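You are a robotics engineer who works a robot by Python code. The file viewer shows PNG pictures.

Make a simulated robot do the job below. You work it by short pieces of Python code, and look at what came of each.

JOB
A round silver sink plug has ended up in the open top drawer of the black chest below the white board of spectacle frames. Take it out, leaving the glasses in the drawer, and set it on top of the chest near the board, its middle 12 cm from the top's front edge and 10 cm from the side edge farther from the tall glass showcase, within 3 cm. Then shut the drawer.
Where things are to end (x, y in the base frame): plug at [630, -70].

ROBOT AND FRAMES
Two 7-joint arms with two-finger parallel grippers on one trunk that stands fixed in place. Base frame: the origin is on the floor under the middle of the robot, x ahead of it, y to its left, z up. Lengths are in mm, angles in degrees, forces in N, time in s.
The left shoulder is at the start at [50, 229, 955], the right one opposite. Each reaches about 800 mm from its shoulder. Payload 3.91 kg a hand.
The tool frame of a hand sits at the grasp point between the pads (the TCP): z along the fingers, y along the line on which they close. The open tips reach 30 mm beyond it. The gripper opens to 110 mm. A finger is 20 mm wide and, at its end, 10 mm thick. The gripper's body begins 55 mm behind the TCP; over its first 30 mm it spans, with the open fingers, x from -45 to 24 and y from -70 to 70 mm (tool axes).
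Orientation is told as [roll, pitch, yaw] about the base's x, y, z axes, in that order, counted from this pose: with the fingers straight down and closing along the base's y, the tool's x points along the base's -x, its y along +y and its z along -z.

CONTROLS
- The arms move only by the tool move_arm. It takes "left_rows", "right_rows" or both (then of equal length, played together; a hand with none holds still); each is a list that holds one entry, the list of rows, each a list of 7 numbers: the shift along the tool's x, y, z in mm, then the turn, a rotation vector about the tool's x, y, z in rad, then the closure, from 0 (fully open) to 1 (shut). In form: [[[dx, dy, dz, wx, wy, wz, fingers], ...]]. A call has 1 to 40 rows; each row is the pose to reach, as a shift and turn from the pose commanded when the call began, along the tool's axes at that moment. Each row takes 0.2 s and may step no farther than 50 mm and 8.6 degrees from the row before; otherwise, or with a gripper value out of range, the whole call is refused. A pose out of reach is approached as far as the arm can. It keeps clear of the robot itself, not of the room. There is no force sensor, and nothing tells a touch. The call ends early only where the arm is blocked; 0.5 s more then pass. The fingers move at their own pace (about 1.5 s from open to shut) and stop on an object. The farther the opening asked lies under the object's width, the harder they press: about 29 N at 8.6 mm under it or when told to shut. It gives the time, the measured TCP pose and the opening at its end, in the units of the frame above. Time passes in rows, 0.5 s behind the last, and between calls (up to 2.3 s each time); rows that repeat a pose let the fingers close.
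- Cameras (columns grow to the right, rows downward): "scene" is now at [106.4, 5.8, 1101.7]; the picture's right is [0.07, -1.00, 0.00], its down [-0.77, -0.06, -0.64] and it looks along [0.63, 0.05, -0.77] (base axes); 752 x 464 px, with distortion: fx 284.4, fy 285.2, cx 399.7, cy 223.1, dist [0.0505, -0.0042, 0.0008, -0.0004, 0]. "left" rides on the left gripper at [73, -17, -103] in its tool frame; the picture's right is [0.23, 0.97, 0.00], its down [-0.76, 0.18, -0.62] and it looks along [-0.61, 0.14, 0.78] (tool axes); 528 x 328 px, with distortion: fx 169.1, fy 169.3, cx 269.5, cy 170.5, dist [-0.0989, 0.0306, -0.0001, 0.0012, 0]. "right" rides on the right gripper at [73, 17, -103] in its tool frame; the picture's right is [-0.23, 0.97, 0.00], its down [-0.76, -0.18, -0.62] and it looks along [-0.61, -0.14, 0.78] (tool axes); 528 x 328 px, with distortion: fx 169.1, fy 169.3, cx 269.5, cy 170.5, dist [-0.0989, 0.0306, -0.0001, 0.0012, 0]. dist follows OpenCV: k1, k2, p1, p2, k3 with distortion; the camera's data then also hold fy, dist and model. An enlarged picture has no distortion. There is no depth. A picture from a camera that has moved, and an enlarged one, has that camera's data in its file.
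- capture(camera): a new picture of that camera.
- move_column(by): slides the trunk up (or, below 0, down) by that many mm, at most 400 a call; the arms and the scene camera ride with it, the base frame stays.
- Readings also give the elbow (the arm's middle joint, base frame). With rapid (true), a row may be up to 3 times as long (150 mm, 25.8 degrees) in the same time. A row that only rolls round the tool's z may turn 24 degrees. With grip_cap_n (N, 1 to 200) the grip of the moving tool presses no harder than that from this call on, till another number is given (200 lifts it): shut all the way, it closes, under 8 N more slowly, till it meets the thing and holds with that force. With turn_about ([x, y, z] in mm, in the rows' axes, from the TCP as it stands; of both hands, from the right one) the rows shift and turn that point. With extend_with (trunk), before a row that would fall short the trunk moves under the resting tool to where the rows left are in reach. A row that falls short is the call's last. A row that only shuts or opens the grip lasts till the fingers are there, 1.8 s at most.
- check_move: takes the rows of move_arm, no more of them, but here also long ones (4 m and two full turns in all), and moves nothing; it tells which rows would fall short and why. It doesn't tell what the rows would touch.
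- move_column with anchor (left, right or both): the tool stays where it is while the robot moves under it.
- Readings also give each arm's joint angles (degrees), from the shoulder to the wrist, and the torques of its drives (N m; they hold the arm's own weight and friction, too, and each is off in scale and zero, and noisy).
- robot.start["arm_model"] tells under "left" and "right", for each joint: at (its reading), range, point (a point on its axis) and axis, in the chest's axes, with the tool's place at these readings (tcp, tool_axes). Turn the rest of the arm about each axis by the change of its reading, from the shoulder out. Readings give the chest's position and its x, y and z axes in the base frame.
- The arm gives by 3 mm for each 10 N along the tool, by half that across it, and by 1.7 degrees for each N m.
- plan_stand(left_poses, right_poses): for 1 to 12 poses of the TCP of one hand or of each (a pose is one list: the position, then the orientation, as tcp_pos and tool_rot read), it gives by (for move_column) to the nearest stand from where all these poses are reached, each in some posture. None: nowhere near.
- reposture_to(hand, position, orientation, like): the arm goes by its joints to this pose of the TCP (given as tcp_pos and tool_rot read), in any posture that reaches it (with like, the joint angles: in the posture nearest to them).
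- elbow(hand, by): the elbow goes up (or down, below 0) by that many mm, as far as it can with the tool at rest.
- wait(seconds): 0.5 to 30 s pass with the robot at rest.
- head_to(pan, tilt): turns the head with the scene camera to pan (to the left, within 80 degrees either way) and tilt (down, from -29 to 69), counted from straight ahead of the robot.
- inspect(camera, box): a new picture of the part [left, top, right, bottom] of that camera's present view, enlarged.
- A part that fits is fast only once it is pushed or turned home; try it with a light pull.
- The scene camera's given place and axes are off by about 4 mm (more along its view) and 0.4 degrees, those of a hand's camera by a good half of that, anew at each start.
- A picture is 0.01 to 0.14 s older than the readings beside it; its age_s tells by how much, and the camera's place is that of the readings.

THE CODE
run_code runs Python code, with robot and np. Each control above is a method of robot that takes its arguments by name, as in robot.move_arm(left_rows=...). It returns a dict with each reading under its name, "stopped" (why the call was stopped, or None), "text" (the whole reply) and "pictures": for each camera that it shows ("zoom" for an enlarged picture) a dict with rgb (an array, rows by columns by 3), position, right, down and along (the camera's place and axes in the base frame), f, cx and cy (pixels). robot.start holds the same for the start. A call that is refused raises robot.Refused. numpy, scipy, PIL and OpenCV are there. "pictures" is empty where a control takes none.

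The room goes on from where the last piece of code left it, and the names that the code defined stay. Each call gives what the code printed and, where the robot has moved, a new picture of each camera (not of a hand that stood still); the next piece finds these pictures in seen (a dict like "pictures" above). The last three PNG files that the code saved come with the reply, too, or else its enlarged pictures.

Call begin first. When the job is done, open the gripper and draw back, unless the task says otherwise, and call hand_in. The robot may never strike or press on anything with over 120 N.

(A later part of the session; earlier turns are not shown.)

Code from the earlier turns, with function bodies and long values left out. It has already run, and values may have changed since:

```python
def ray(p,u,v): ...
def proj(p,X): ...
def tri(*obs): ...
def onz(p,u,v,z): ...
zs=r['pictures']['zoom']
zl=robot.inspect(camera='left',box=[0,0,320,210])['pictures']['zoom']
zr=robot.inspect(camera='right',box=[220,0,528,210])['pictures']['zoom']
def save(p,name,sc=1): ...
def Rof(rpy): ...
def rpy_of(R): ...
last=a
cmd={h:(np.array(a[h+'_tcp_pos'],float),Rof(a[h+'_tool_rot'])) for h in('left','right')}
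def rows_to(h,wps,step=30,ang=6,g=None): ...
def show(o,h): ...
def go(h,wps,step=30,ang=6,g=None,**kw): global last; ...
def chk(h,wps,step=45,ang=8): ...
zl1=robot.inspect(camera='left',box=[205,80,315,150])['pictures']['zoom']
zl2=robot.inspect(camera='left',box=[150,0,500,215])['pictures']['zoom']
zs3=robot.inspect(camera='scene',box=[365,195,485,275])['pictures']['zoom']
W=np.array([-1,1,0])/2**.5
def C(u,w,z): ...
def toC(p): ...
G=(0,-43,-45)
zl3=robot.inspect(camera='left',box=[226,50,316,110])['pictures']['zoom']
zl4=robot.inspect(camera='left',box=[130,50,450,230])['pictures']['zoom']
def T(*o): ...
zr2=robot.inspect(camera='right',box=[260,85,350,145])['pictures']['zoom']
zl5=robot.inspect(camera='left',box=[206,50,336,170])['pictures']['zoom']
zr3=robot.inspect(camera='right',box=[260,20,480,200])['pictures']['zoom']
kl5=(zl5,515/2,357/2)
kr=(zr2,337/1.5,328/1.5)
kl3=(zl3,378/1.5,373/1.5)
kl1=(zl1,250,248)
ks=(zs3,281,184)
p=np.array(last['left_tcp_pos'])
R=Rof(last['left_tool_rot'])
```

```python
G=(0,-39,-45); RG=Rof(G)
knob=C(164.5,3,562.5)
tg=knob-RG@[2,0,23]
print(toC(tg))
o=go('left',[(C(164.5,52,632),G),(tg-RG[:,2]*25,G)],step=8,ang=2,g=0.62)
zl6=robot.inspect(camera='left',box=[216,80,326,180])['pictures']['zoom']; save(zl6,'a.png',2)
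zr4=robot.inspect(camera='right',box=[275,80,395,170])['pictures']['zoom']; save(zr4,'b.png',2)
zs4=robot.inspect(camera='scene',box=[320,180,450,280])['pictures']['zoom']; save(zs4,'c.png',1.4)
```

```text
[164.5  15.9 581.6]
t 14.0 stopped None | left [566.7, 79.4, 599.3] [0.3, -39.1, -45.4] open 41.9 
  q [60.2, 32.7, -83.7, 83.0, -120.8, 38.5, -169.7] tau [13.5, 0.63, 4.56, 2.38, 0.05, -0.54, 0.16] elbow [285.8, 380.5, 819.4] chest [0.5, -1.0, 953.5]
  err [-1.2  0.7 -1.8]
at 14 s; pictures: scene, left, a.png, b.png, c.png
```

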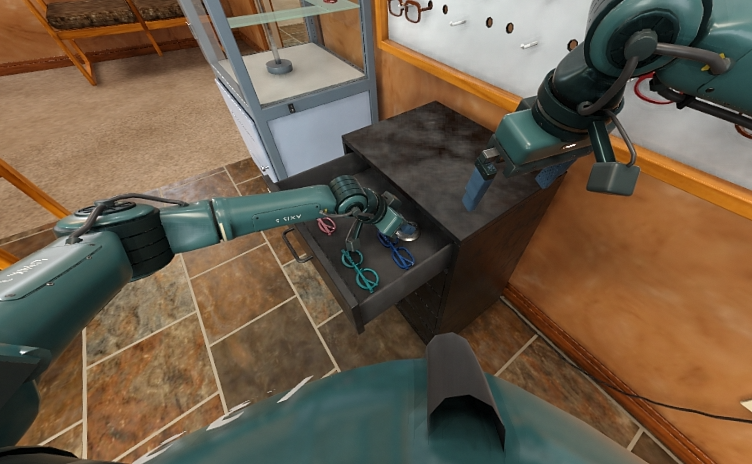

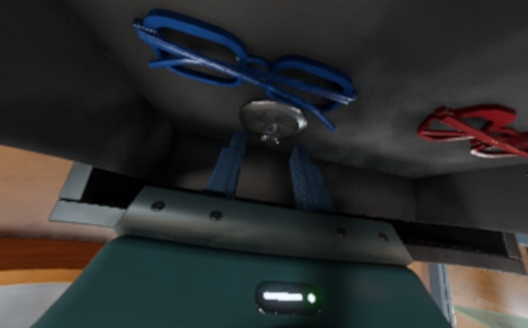

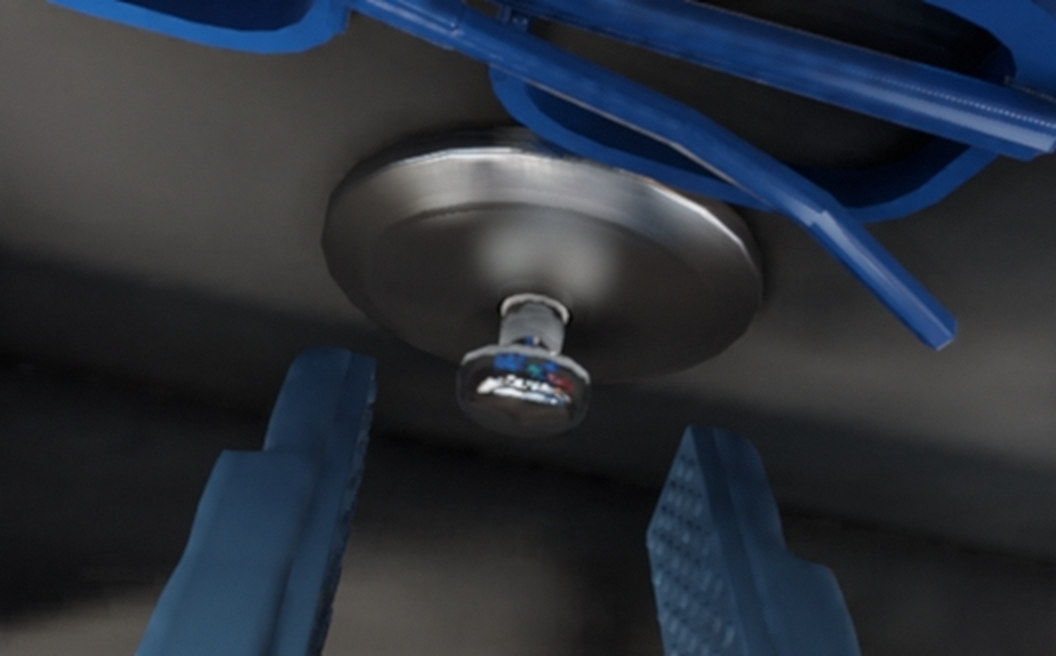

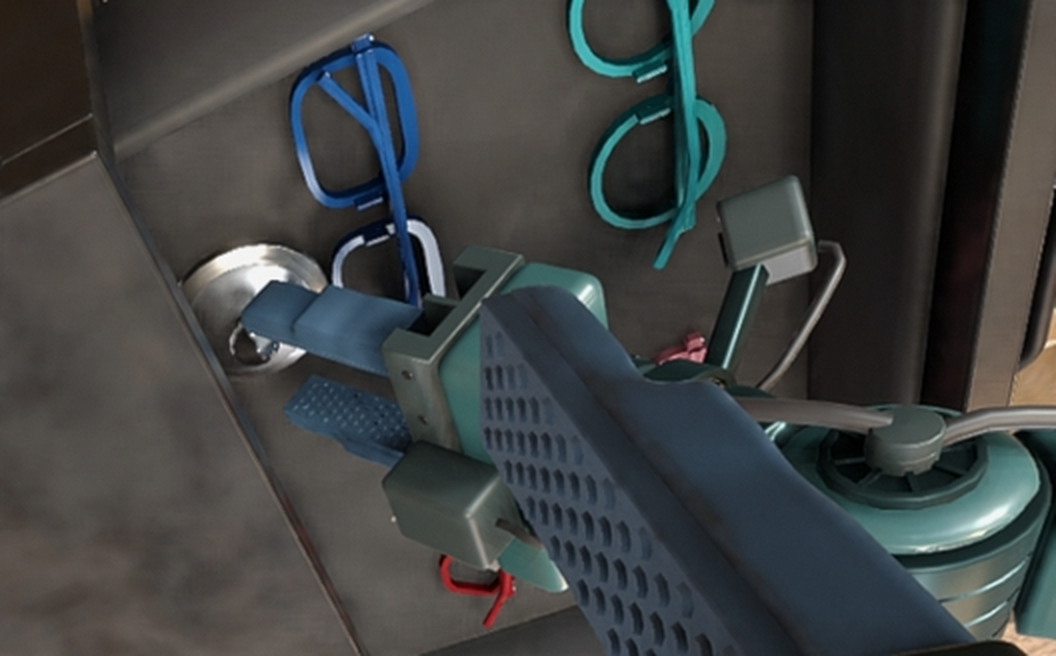

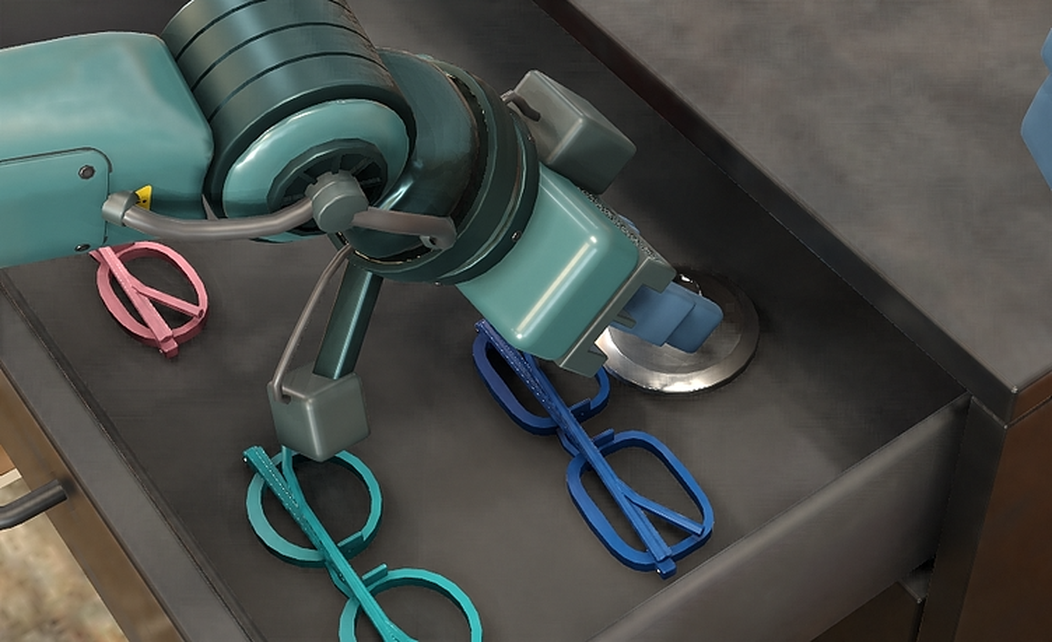

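```python
p=np.array(last['left_tcp_pos']);R=Rof(last['left_tool_rot'])
for y in(-21,21):
  for x in (-10,10): print(x,y,proj(zl6,p+R@[x,y,30])*2, proj(zr4,p+R@[x,y,30])*2)
kl6=(zl6,524/2,390/2); kr4=(zr4,255/2,340/2)
for ob in [(kl6,kl1),(kl6,kr4),(kl6,kr),(kl6,kl1,kl3,kl5),(kl6,ks)]:
    X=T(*ob); print(X,'tool',(R.T@(X[0]-p)).round(1))
for nm,ob in [('tip+x+y',((zl6,345,213.5),(zr4,314/2,375/2))),('tip-x+y',((zl6,647/2,269),(zr4,284/2,412/2)))]:
    X=T(*ob); print(nm,X,'tool',(R.T@(X[0]-p)).round(1))
```

```text
-10 -21 [[361.01625795 446.41119969]] [[245.34239864 339.49965452]]
10 -21 [[382.06211975 317.17163916]] [[278.00813076 302.40860618]]
-10 21 [[644.0764873  502.12962074]] [[280.14765206 412.57763986]]
10 21 [[687.82034559 382.84826938]] [[310.56463019 377.48339788]]
(array([586.4,  60.9, 568.7]), array([165. ,   6. , 568.7]), [0.1, 0.1]) tool [-1.7  0.8 40.8]
(array([584. ,  59.7, 566.6]), array([162.4,   6.9, 566.6]), [3.4, 3.4]) tool [ 0.3 -1.7 41.9]
(array([584.5,  59.4, 566.4]), array([162.6,   6.3, 566.4]), [3.4, 3.4]) tool [-0.  -1.6 42.4]
(array([587. ,  60.3, 567.6]), array([165. ,   5.2, 567.6]), [0.7, 0.1, 0.3, 1.0]) tool [-1.6  0.8 42.2]
(array([588. ,  56.4, 564.3]), array([162.9,   1.7, 564.3]), [3.6, 3.6]) tool [-2.2 -1.2 46.9]
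tip+x+y (array([587.3,  86.5, 574.9]), array([183.7,  23.5, 574.9]), [2.7, 2.7]) tool [ 8.1 19.5 25. ]
tip-x+y (array([598.5,  76. , 586.9]), array([184.2,   8.1, 586.9]), [2.0, 2.0]) tool [-11.4  20.1  25.3]
at 14 s; pictures: none, as the robot has not moved
```

```python
o=go('left',[(cmd['left'][0]+RG[:,2]*23,G)],step=4)
print(toC(o['left_tcp_pos']))
zl7=robot.inspect(camera='left',box=[216,90,326,190])['pictures']['zoom']; save(zl7,'a.png',2)
zr5=robot.inspect(camera='right',box=[275,90,365,160])['pictures']['zoom']; save(zr5,'b.png',2)
zs5=robot.inspect(camera='scene',box=[330,180,450,270])['pictures']['zoom']; save(zs5,'c.png',1.4)
```

```text
t 15.4 stopped None | left [577.7, 69.1, 583.0] [0.2, -39.1, -45.3] open 41.9 
  q [61.7, 29.1, -87.7, 76.9, -118.3, 34.6, -170.7] tau [13.02, -0.34, 4.14, 1.92, -0.09, -0.61, 0.19] elbow [295.1, 360.3, 821.8] chest [1.5, 1.0, 956.4]
  err [-0.5  0.6 -0.2]
[164.6  18.  583. ]
at 15 s; pictures: scene, left, a.png, b.png, c.png
```

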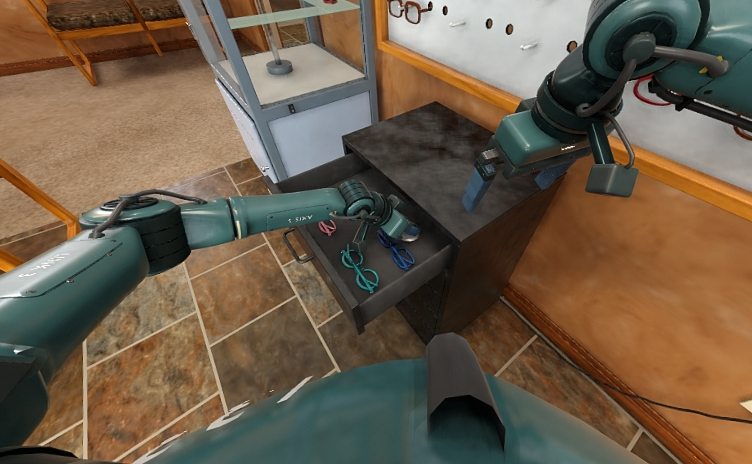

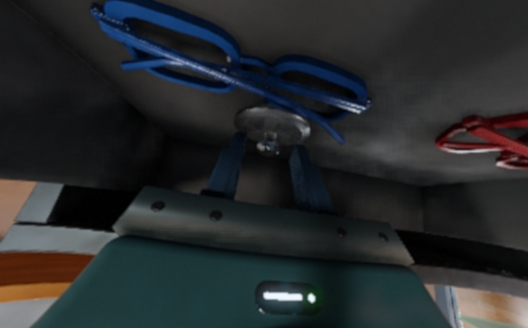

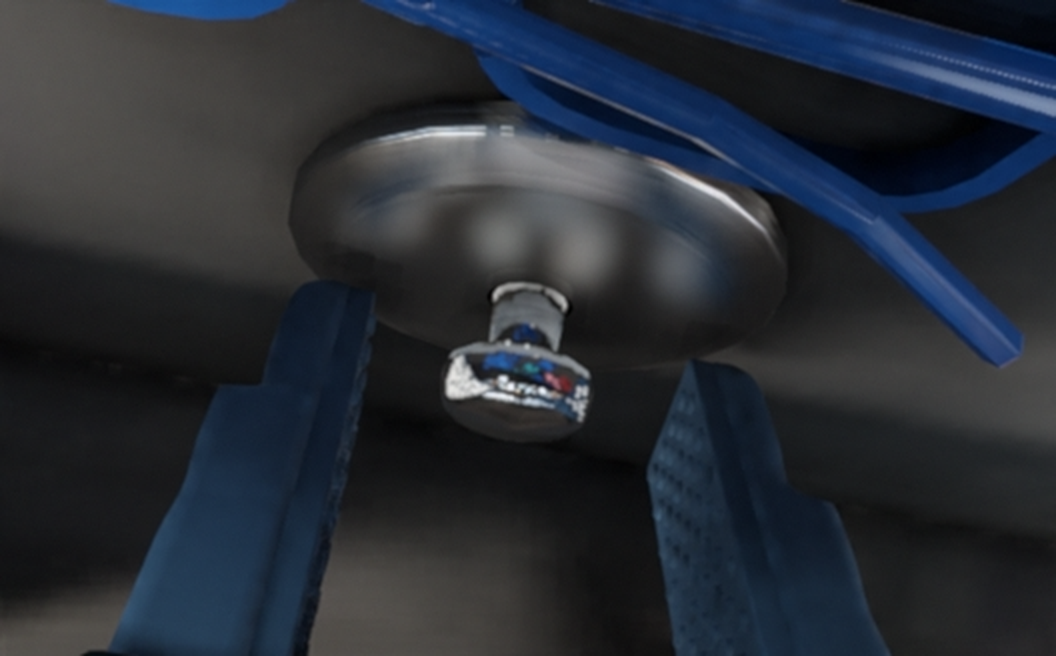

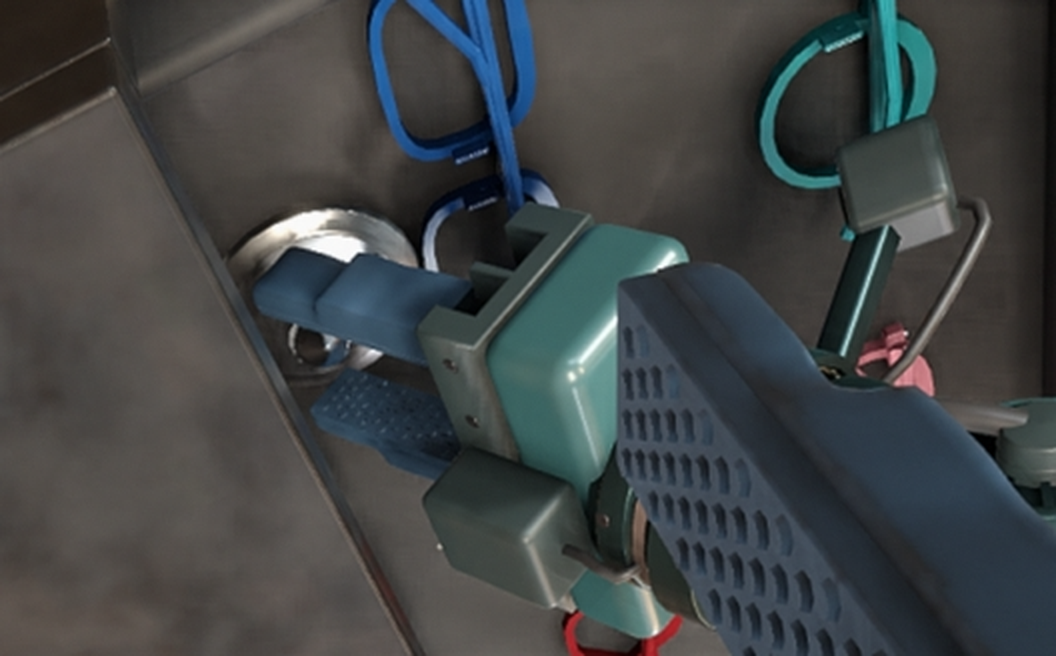

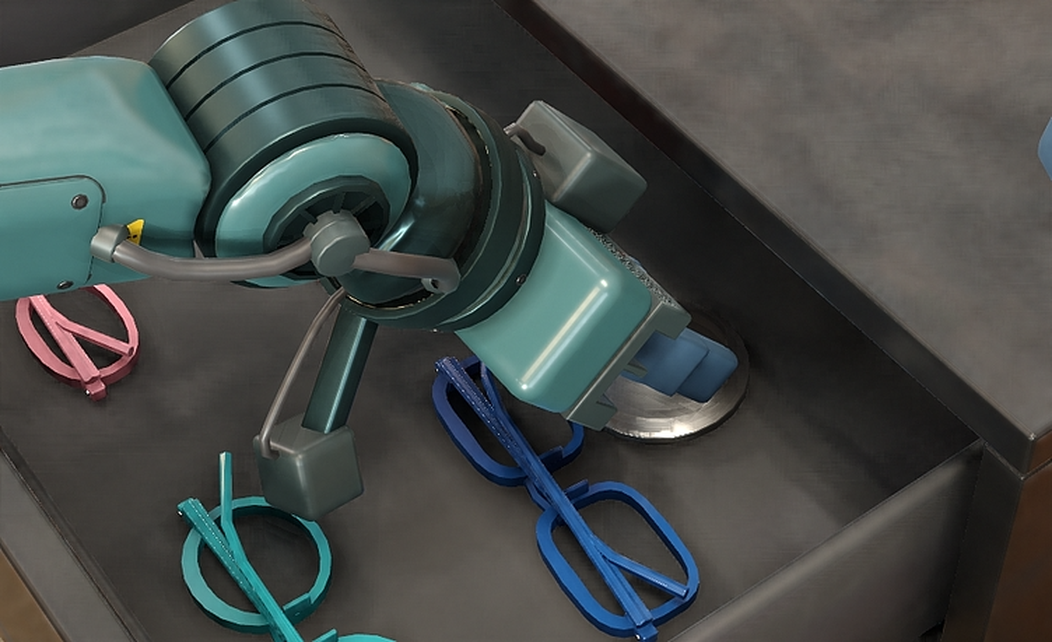

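```python
o=go('left',[(cmd['left'][0]+RG[:,2]*3,G)],step=4)
o=go('left',[(cmd['left'][0],G)],g=1.0,grip_cap_n=28)
o=robot.wait(seconds=0.7); show(o,'left'); print(toC(o['left_tcp_pos'])); grasp=o
zl8=robot.inspect(camera='left',box=[216,90,326,190])['pictures']['zoom']; save(zl8,'a.png',2)
zr6=robot.inspect(camera='right',box=[275,90,365,160])['pictures']['zoom']; save(zr6,'b.png',2)
```

```text
t 16.1 stopped None | left [578.5, 69.1, 579.2] [0.3, -39.1, -45.3] open 41.9 
  q [63.0, 28.8, -90.2, 76.2, -117.5, 33.1, -169.8] tau [13.68, 0.2, 4.15, 2.01, -0.05, -0.57, 0.15] elbow [301.3, 361.3, 826.5] chest [1.0, -0.7, 954.7]
  err [-1.   2.  -1.7]
t 16.8 stopped None | left [578.6, 69.1, 579.4] [0.3, -39.1, -45.3] open 19.5 
  q [63.0, 28.8, -90.2, 76.3, -117.5, 33.1, -169.8] tau [13.5, -0.15, 4.11, 1.59, -0.06, -0.56, 0.17] elbow [301.3, 361.3, 826.5] chest [1.1, -0.7, 954.7]
  err [-0.9  2.  -1.5]
t 17.5 stopped None | left [578.6, 69.1, 579.4] [0.3, -39.1, -45.3] open 19.5 
  q [63.0, 28.8, -90.2, 76.3, -117.5, 33.1, -169.8] tau [13.48, -0.04, 4.09, 1.65, 0.01, -0.56, 0.14] elbow [301.3, 361.3, 826.5] chest [1.1, -0.7, 954.7]
[165.3  17.3 579.4]
at 18 s; pictures: scene, left, a.png, b.png
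```

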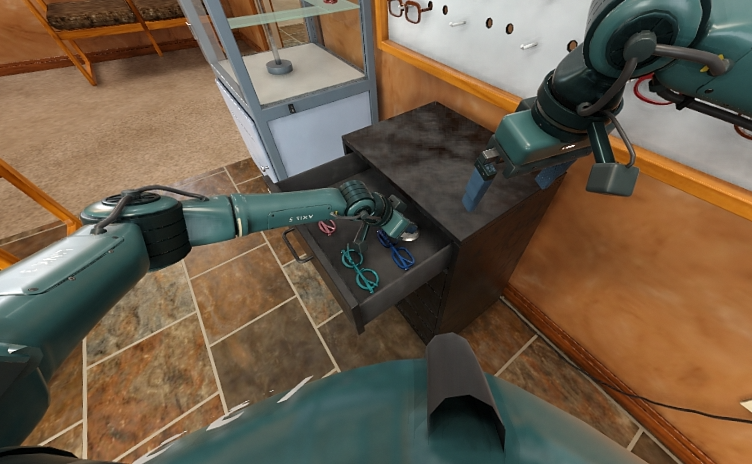

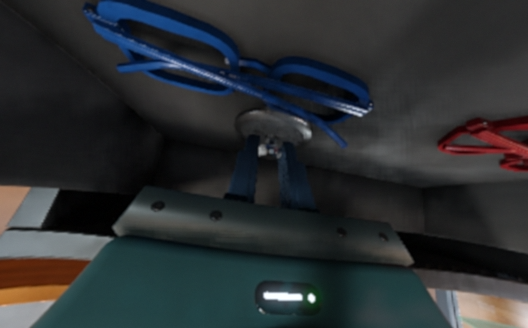

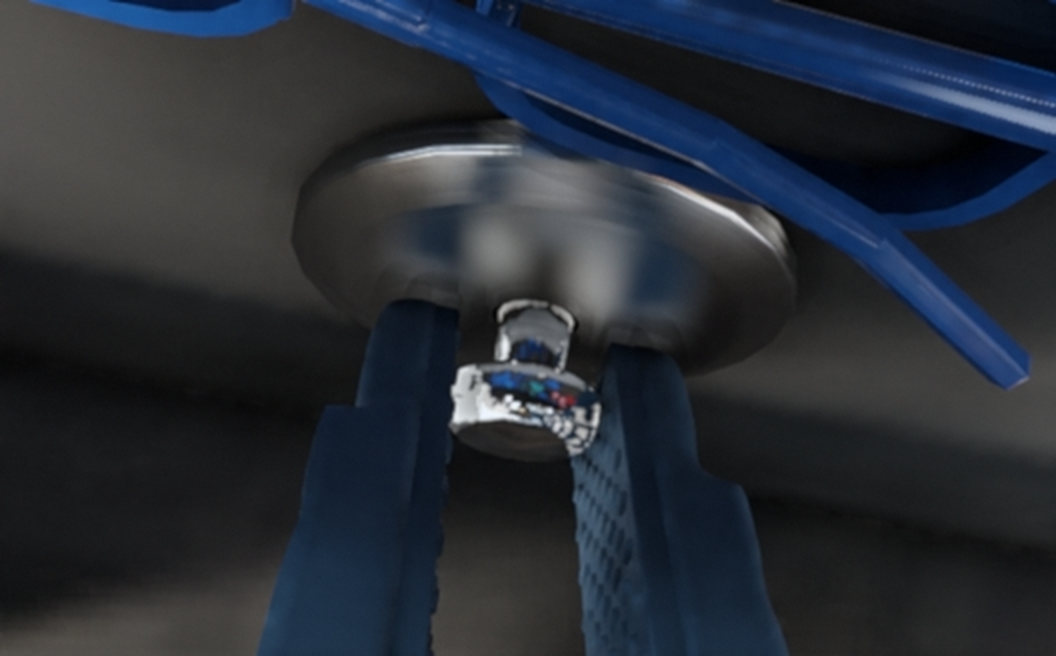

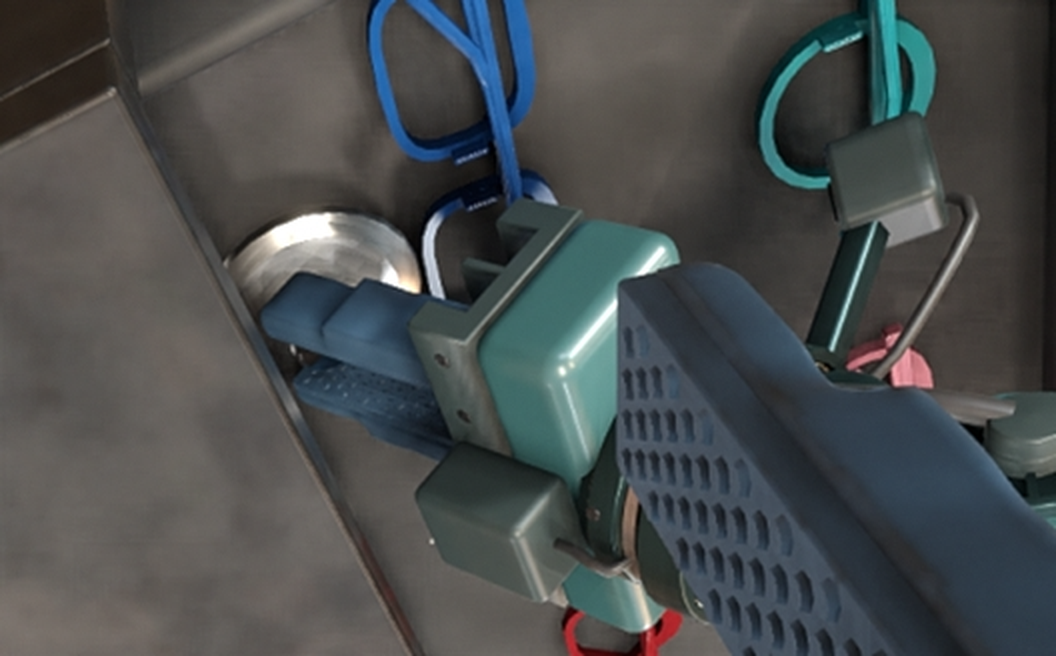

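```python
o=go('left',[(C(164.5,19,595),G),(C(164.5,22,626),G)],step=6)
zl9=robot.inspect(camera='left',box=[216,90,326,190])['pictures']['zoom']; save(zl9,'a.png',1.5)
zs6=robot.inspect(camera='scene',box=[330,170,460,280])['pictures']['zoom']; save(zs6,'c.png',1.2)
```

```text
t 19.7 stopped None | left [575.1, 72.3, 625.9] [0.3, -39.1, -45.3] open 19.5 
  q [66.9, 32.5, -88.9, 83.7, -117.1, 38.2, -167.0] tau [13.89, 0.25, 4.83, 1.72, 0.03, -0.7, 0.09] elbow [298.9, 381.6, 847.6] chest [1.1, -0.7, 954.7]
  err [ 0.3  0.4 -0.1]
at 20 s; pictures: scene, left, a.png, c.png
```

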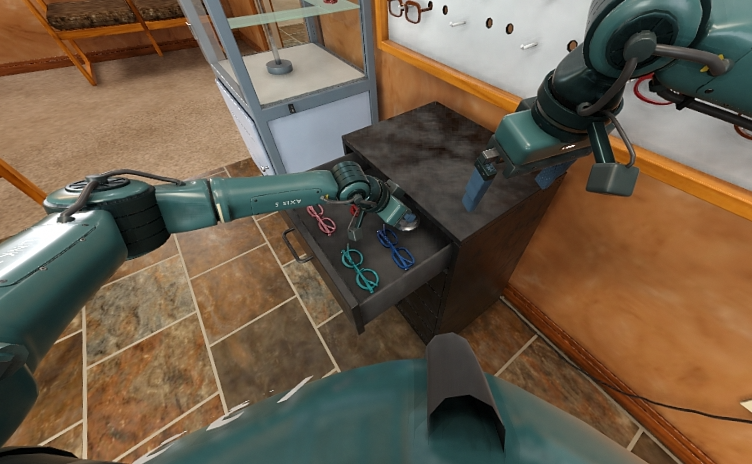

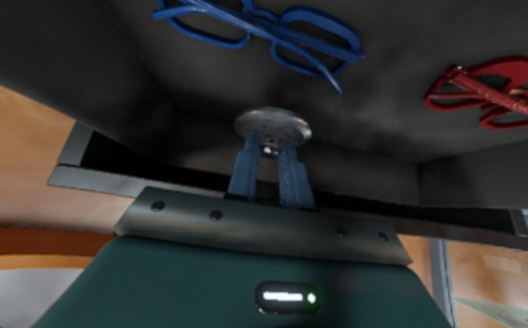

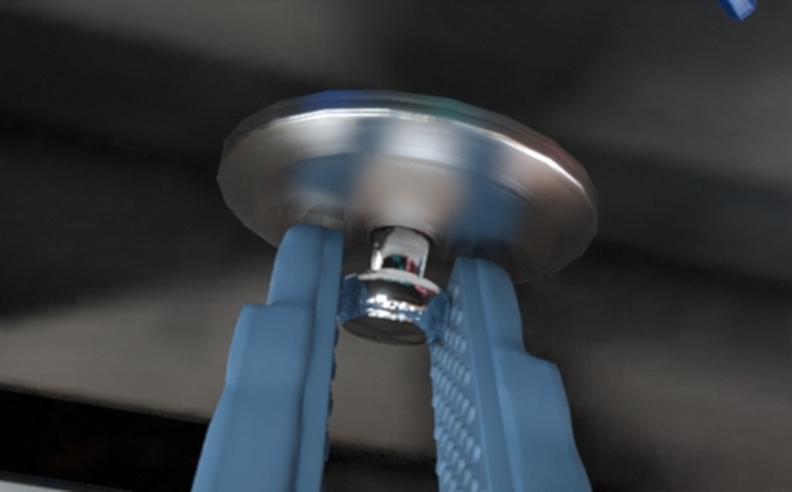

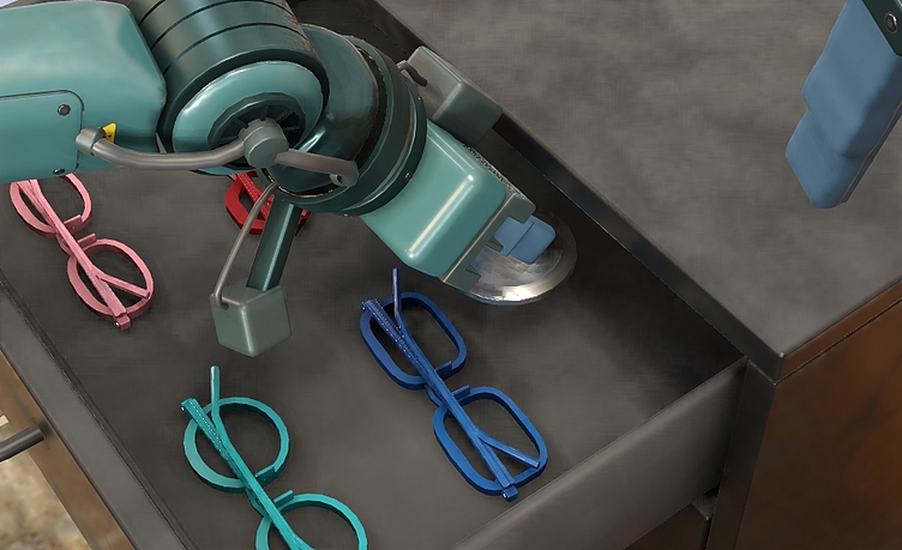

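```python
o=go('right',[((420,-220,850),(0,-20,25))],step=25)
o=go('left',[(C(164.5,45,646),G),(C(164.5,72,675),G),(C(164.5,72,765),G)],step=10)
```

```text
t 21.3 stopped None | right [419.4, -219.9, 851.6] [0.2, -19.8, 25.1] open 110.1 
  q [84.8, 62.4, -69.5, 124.6, -94.7, 88.5, -143.8] tau [10.42, -1.14, 2.95, -1.22, -0.4, -0.26, -0.03] elbow [210.3, -495.1, 951.5] chest [0.3, 0.2, 959.1]
  err [-0.6  0.1  1.6]
t 25.1 stopped None | left [537.5, 106.3, 765.3] [0.3, -39.1, -45.3] open 19.1 
  q [78.1, 45.3, -83.2, 103.8, -109.0, 52.3, -163.6] tau [12.89, -0.61, 5.31, 0.41, -0.04, -0.61, 0.12] elbow [277.7, 437.4, 912.6] chest [0.3, 0.2, 959.0]
  err [-1.9 -0.9  0.3]
at 25 s; pictures: scene, right, left
```

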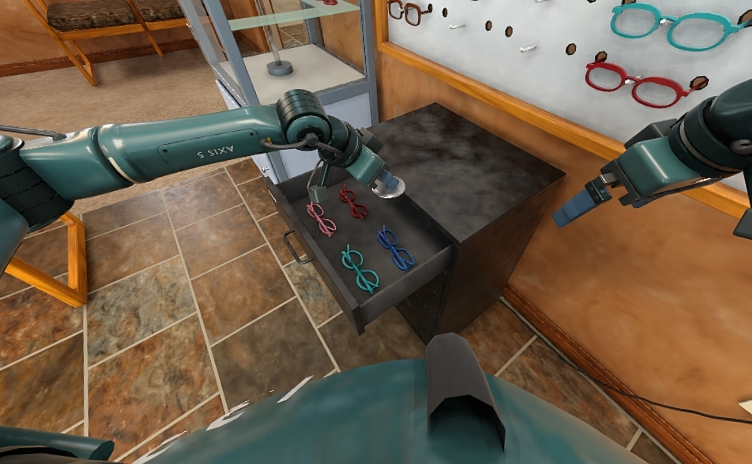

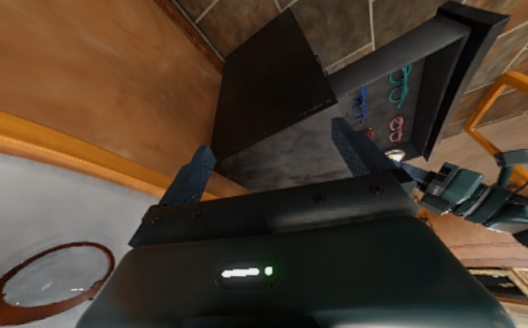

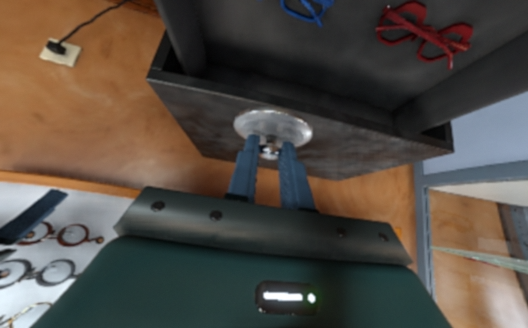

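```python
zl10=robot.inspect(camera='left',box=[130,50,470,200])['pictures']['zoom']; save(zl10,'a.png',2)
tp=np.array([630,-70,0.])+14*W
print(tp,toC(tp))
o=go('left',[(tp+[0,0,765],G),(tp+[0,0,738],G)],step=12)
zl11=robot.inspect(camera='left',box=[196,70,346,190])['pictures']['zoom']; save(zl11,'b.png',2)
zs7=robot.inspect(camera='scene',box=[420,140,540,250])['pictures']['zoom']; save(zs7,'c.png',1.4)
```

```text
[620.10050506 -60.10050506   0.        ] [ 103.2 -103.4    0. ]
t 29.4 stopped None | left [619.3, -59.7, 736.7] [0.3, -39.1, -45.3] open 19.1 
  q [78.3, 10.2, -85.1, 67.1, -111.4, 49.9, -164.8] tau [15.34, -1.67, 4.51, 0.81, -0.01, -0.65, 0.09] elbow [353.3, 263.2, 897.5] chest [0.3, 0.2, 959.1]
  err [-0.8  0.4 -1.3]
at 29 s; pictures: scene, left, a.png, b.png, c.png
```

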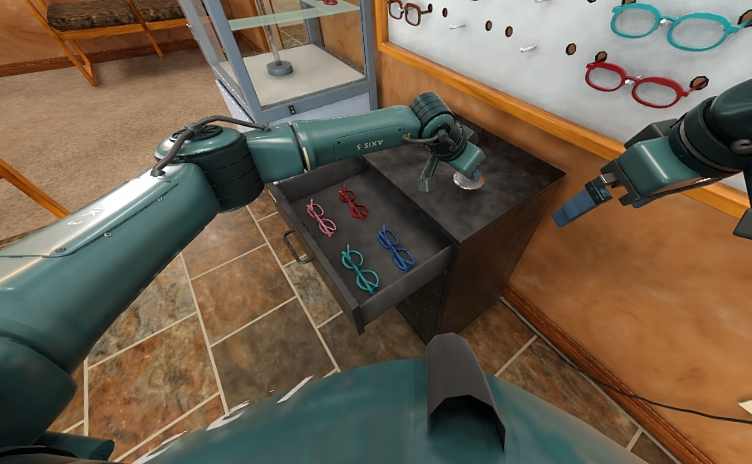

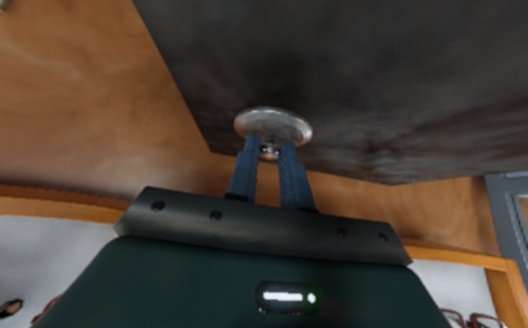

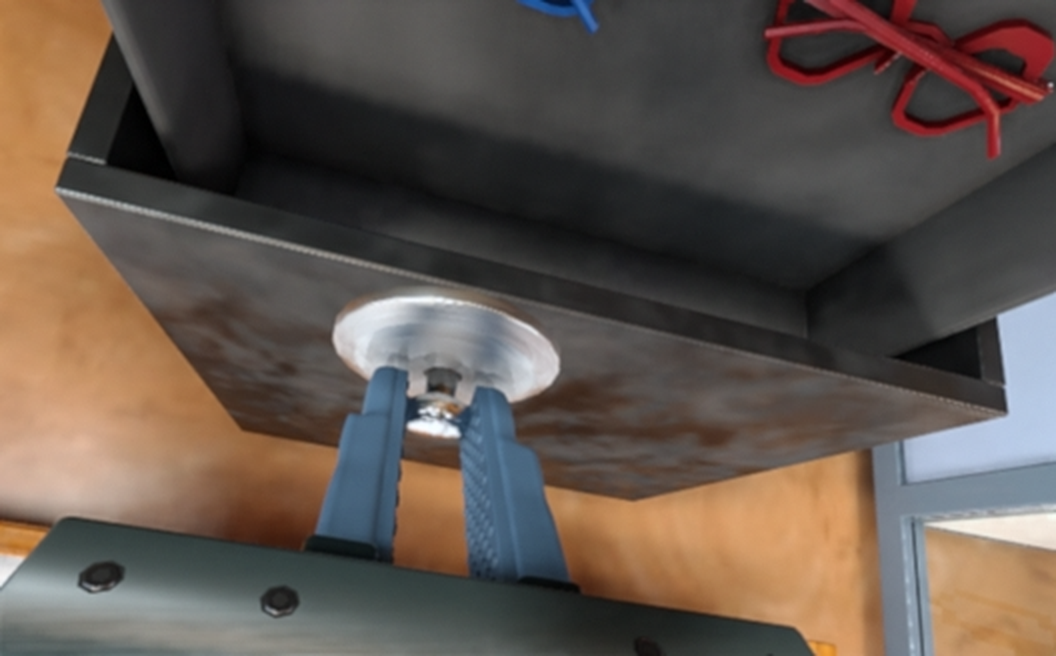

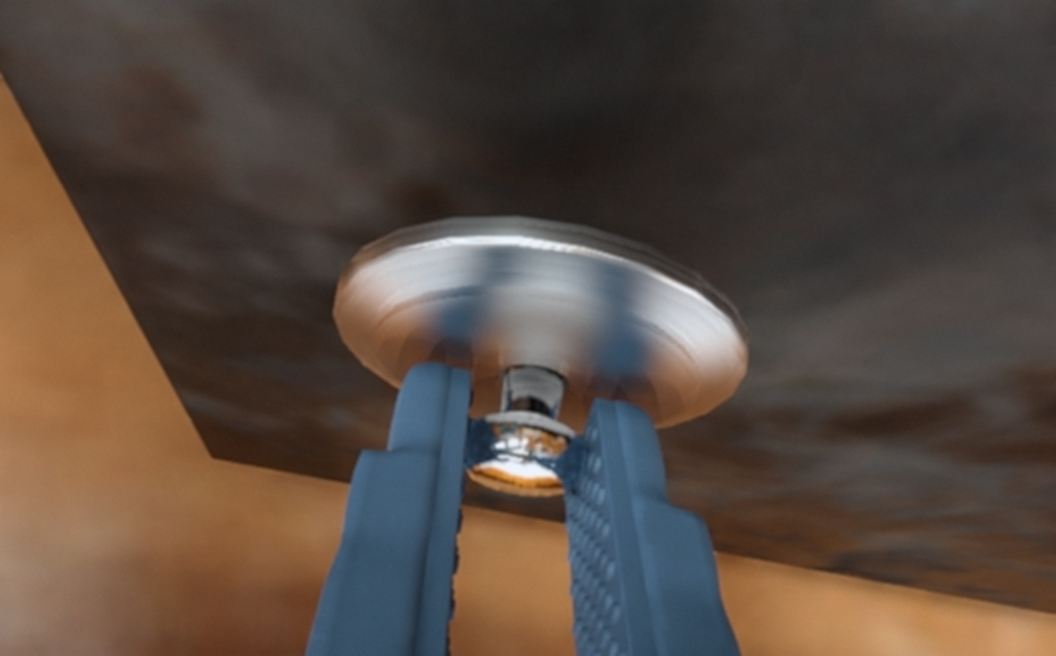

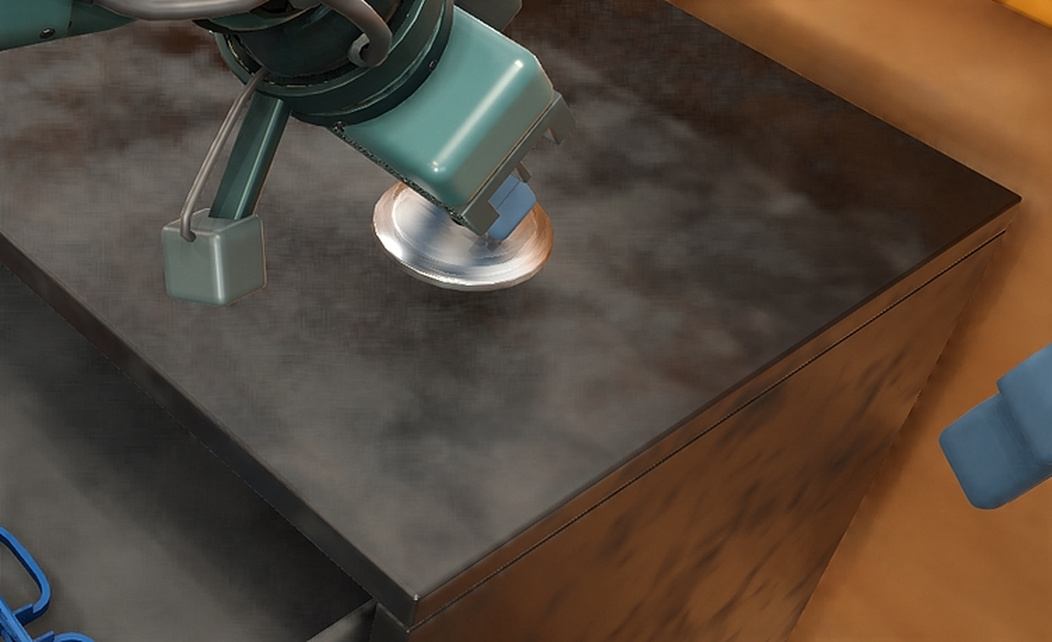

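```python
print('floor corner',T((zl4,404,163),(zl10,403,146)))
print('FN',T((zl4,34,158),(zl10,28.5,95)),T((zl4,34,158),(zl10,28.5,95),(zl,80,65)))
print('FF',T((zl4,485,245),(zl10,503,207)))
print('BN',T((zl11,105.5,228.5),(zl10,121,214.5),(zs7,1021/1.4,199/1.4)))
print('floor corner front',T((zr3,541/2,127/2),(zl2,75,27)))
chk('right',[(C(-140,-110,760),(0,-50,45))])
```

```text
floor corner (array([853.6, 197.8, 544.4]), array([450.7, -86.1, 544.4]), [0.8, 0.8])
FN (array([476.9, -53.2, 667.7]), array([  6.9,   2.8, 667.7]), [0.5, 0.5]) (array([476.8, -50.3, 668.6]), array([  8.8,   4.9, 668.6]), [1.1, 0.5, 1.1])
FF (array([811.5, 280.2, 666.9]), array([479.2,   1.9, 666.9]), [0.0, 0.0])
BN (array([ 735. , -319.7,  660.9]), array([   0.9, -368.2,  660.9]), [3.2, 1.3, 3.5])
floor corner front (array([366.6, 122.6, 583.7]), array([ 53.2, 205.1, 583.7]), [1.9, 1.9])
every row is in reach
at 29 s; pictures: scene
```

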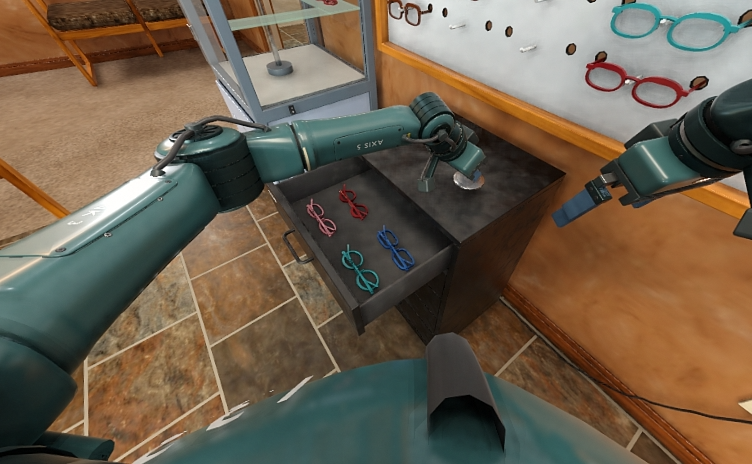

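```python
o=go('right',[(C(-140,-110,740),(0,-55,45))],step=20,ang=5)
o=go('left',[(tp+[0,0,715],G)],step=6)
pr=robot.capture(camera='right')['pictures']['right']
c=proj(pr,[630,-70,675])[0]; print(c,toC(pr['position']))
def zoomat(cam,X,hw=44,hh=27):
    p=robot.capture(camera=cam)['pictures'][cam]; c=proj(p,X)[0]
    H,Wd=p['rgb'].shape[:2]
    return robot.inspect(camera=cam,box=[int(max(0,c[0]-hw)),int(max(0,c[1]-hh)),int(min(Wd,c[0]+hw)),int(min(H,c[1]+hh))])['pictures']['zoom']
zr7=zoomat('right',[630,-70,675]); save(zr7,'a.png',2)
```

```text
t 32.4 stopped None | right [452.5, -237.1, 740.2] [-0.3, -55.1, 45.2] open 110.1 
  q [117.1, 73.4, -144.6, 121.1, -107.7, 6.8, -170.5] tau [8.24, -4.19, 2.76, -0.73, -0.2, -0.73, -0.07] elbow [146.7, -522.6, 996.4] chest [1.1, 0.1, 962.9]
  err [-0.3 -0.3  0.2]
t 33.4 stopped None | left [620.4, -60.7, 713.1] [0.3, -39.1, -45.3] open 19.1 
  q [76.0, 9.5, -86.4, 65.0, -112.4, 47.0, -165.6] tau [15.72, -1.77, 4.28, 1.42, -0.14, -0.74, 0.18] elbow [350.6, 260.0, 889.5] chest [1.3, 0.1, 962.8]
  err [ 0.3 -0.6 -1.9]
[275.6448524  131.60104078] [-266.4  -92.6  738.8]
at 33 s; pictures: scene, right, left, a.png
```

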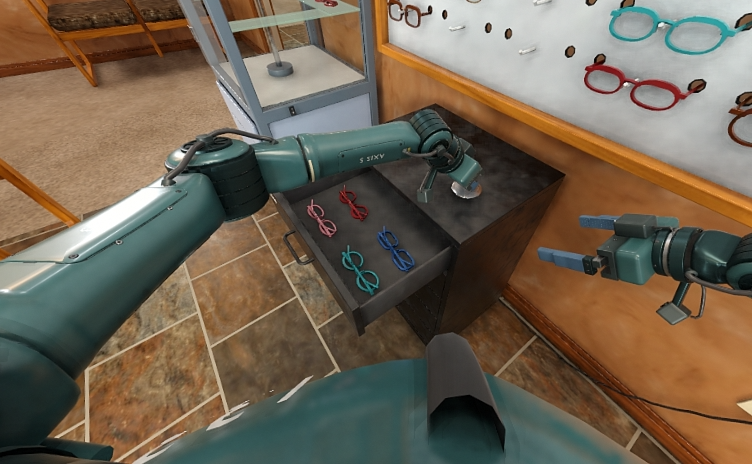

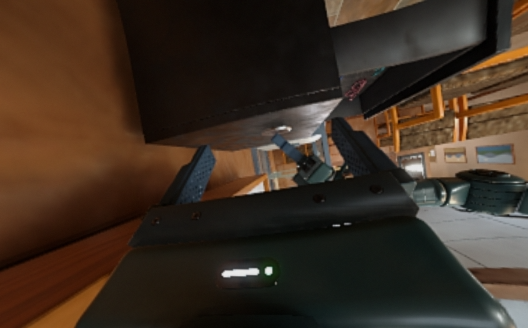

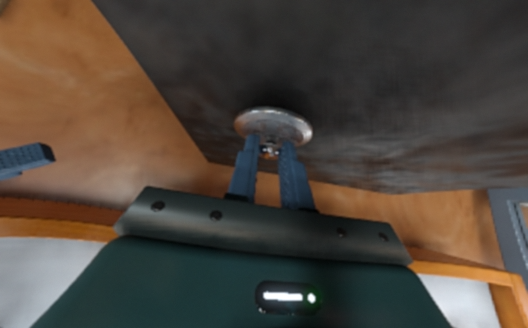

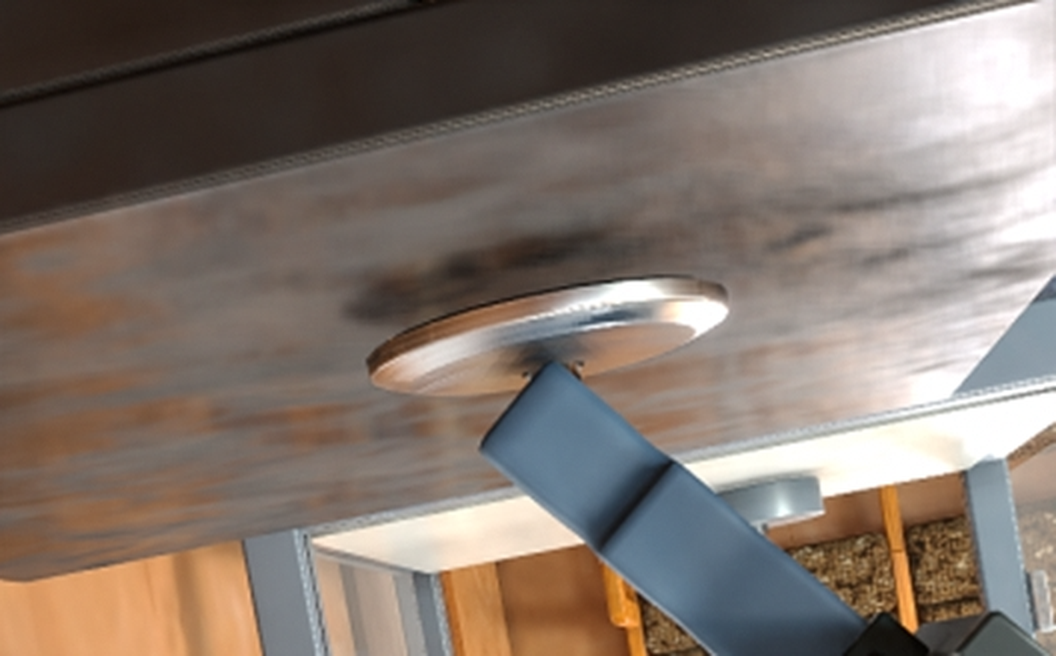

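```python
o=go('left',[(tp+[0,0,707],G)],step=3)
zr8=zoomat('right',[630,-70,675]); save(zr8,'a.png',2)
```

```text
t 34.3 stopped None | left [619.1, -58.5, 705.7] [0.3, -39.1, -45.3] open 19.1 
  q [75.4, 9.5, -86.7, 64.7, -112.8, 46.3, -165.6] tau [15.32, -1.19, 4.26, 1.49, -0.11, -0.73, 0.18] elbow [349.8, 259.1, 887.9] chest [1.2, 0.1, 962.8]
  err [-1.   1.6 -1.3]
at 34 s; pictures: scene, left, a.png
```

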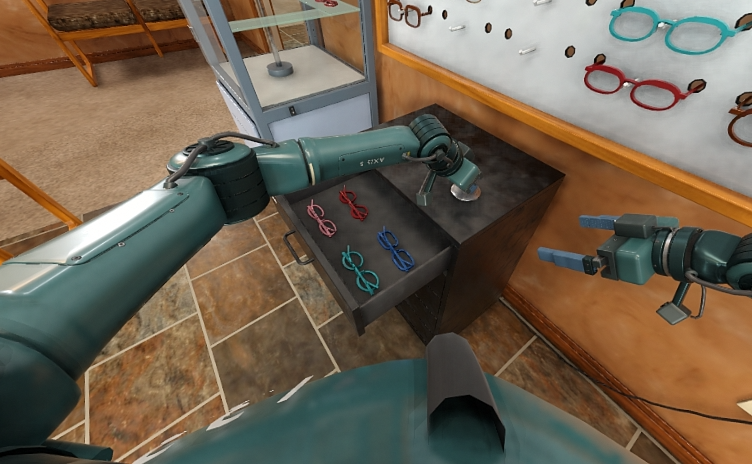

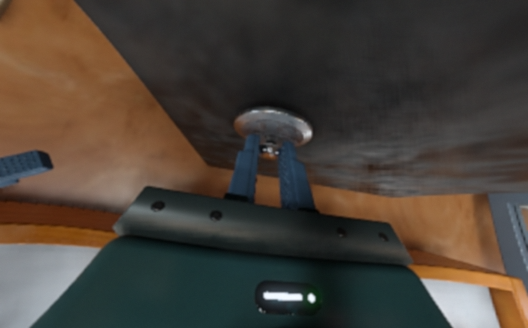

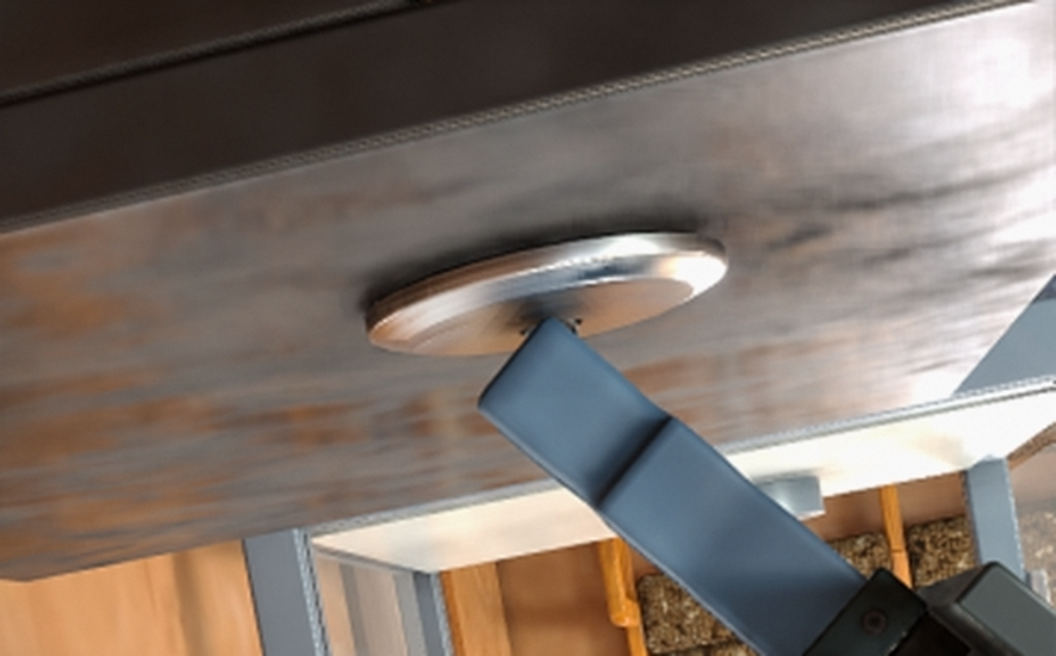

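```python
o=go('left',[(tp+[0,0,704.5],G)],step=2)
zr9=zoomat('right',[630,-70,675]); save(zr9,'a.png',2)
```

```text
t 35.1 stopped None | left [621.1, -59.1, 705.2] [0.3, -39.1, -45.3] open 19.1 
  q [75.2, 9.2, -86.7, 64.3, -112.7, 46.2, -165.8] tau [15.13, -1.83, 4.2, 1.09, -0.11, -0.72, 0.13] elbow [348.2, 259.3, 884.1] chest [1.2, 0.1, 962.8]
  err [1.  1.  0.7]
at 35 s; pictures: scene, a.png
```

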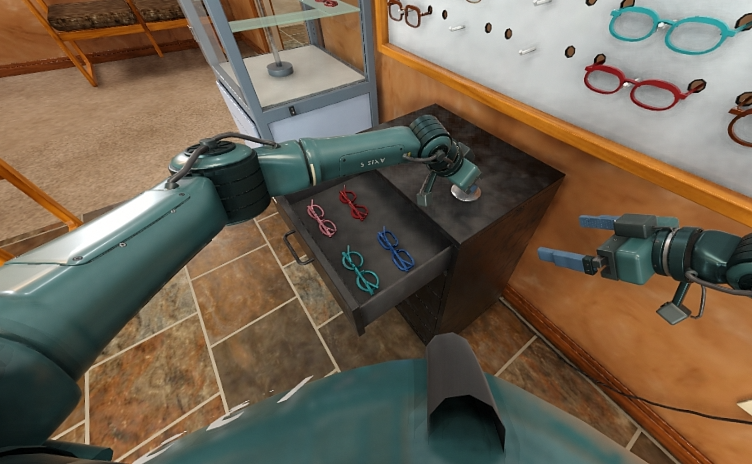

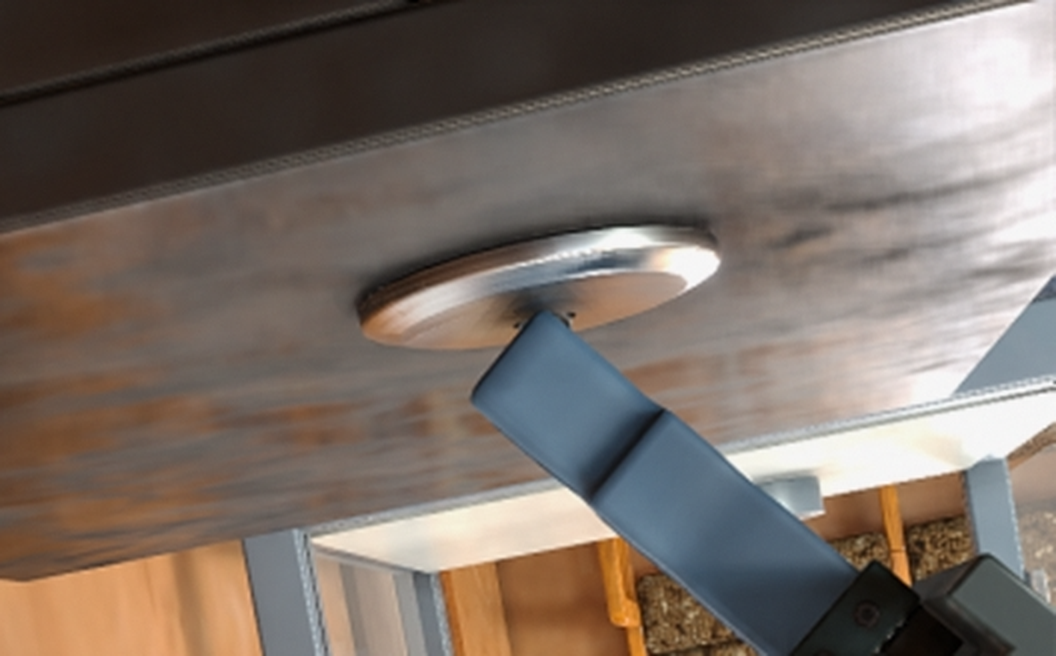

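```python
o=go('left',[(tp+[0,0,702.5],G)],step=2)
zr10=zoomat('right',[630,-70,675]); save(zr10,'a.png',2)
```

```text
t 35.6 stopped None | left [620.6, -59.7, 703.5] [0.3, -39.1, -45.3] open 19.1 
  q [75.1, 9.1, -86.8, 64.0, -112.7, 46.0, -165.9] tau [14.22, -2.51, 3.71, 1.02, 0.1, -0.63, 0.1] elbow [350.0, 256.2, 886.7] chest [1.0, 0.2, 962.8]
  err [0.5 0.4 1. ]
at 36 s; pictures: scene, a.png
```

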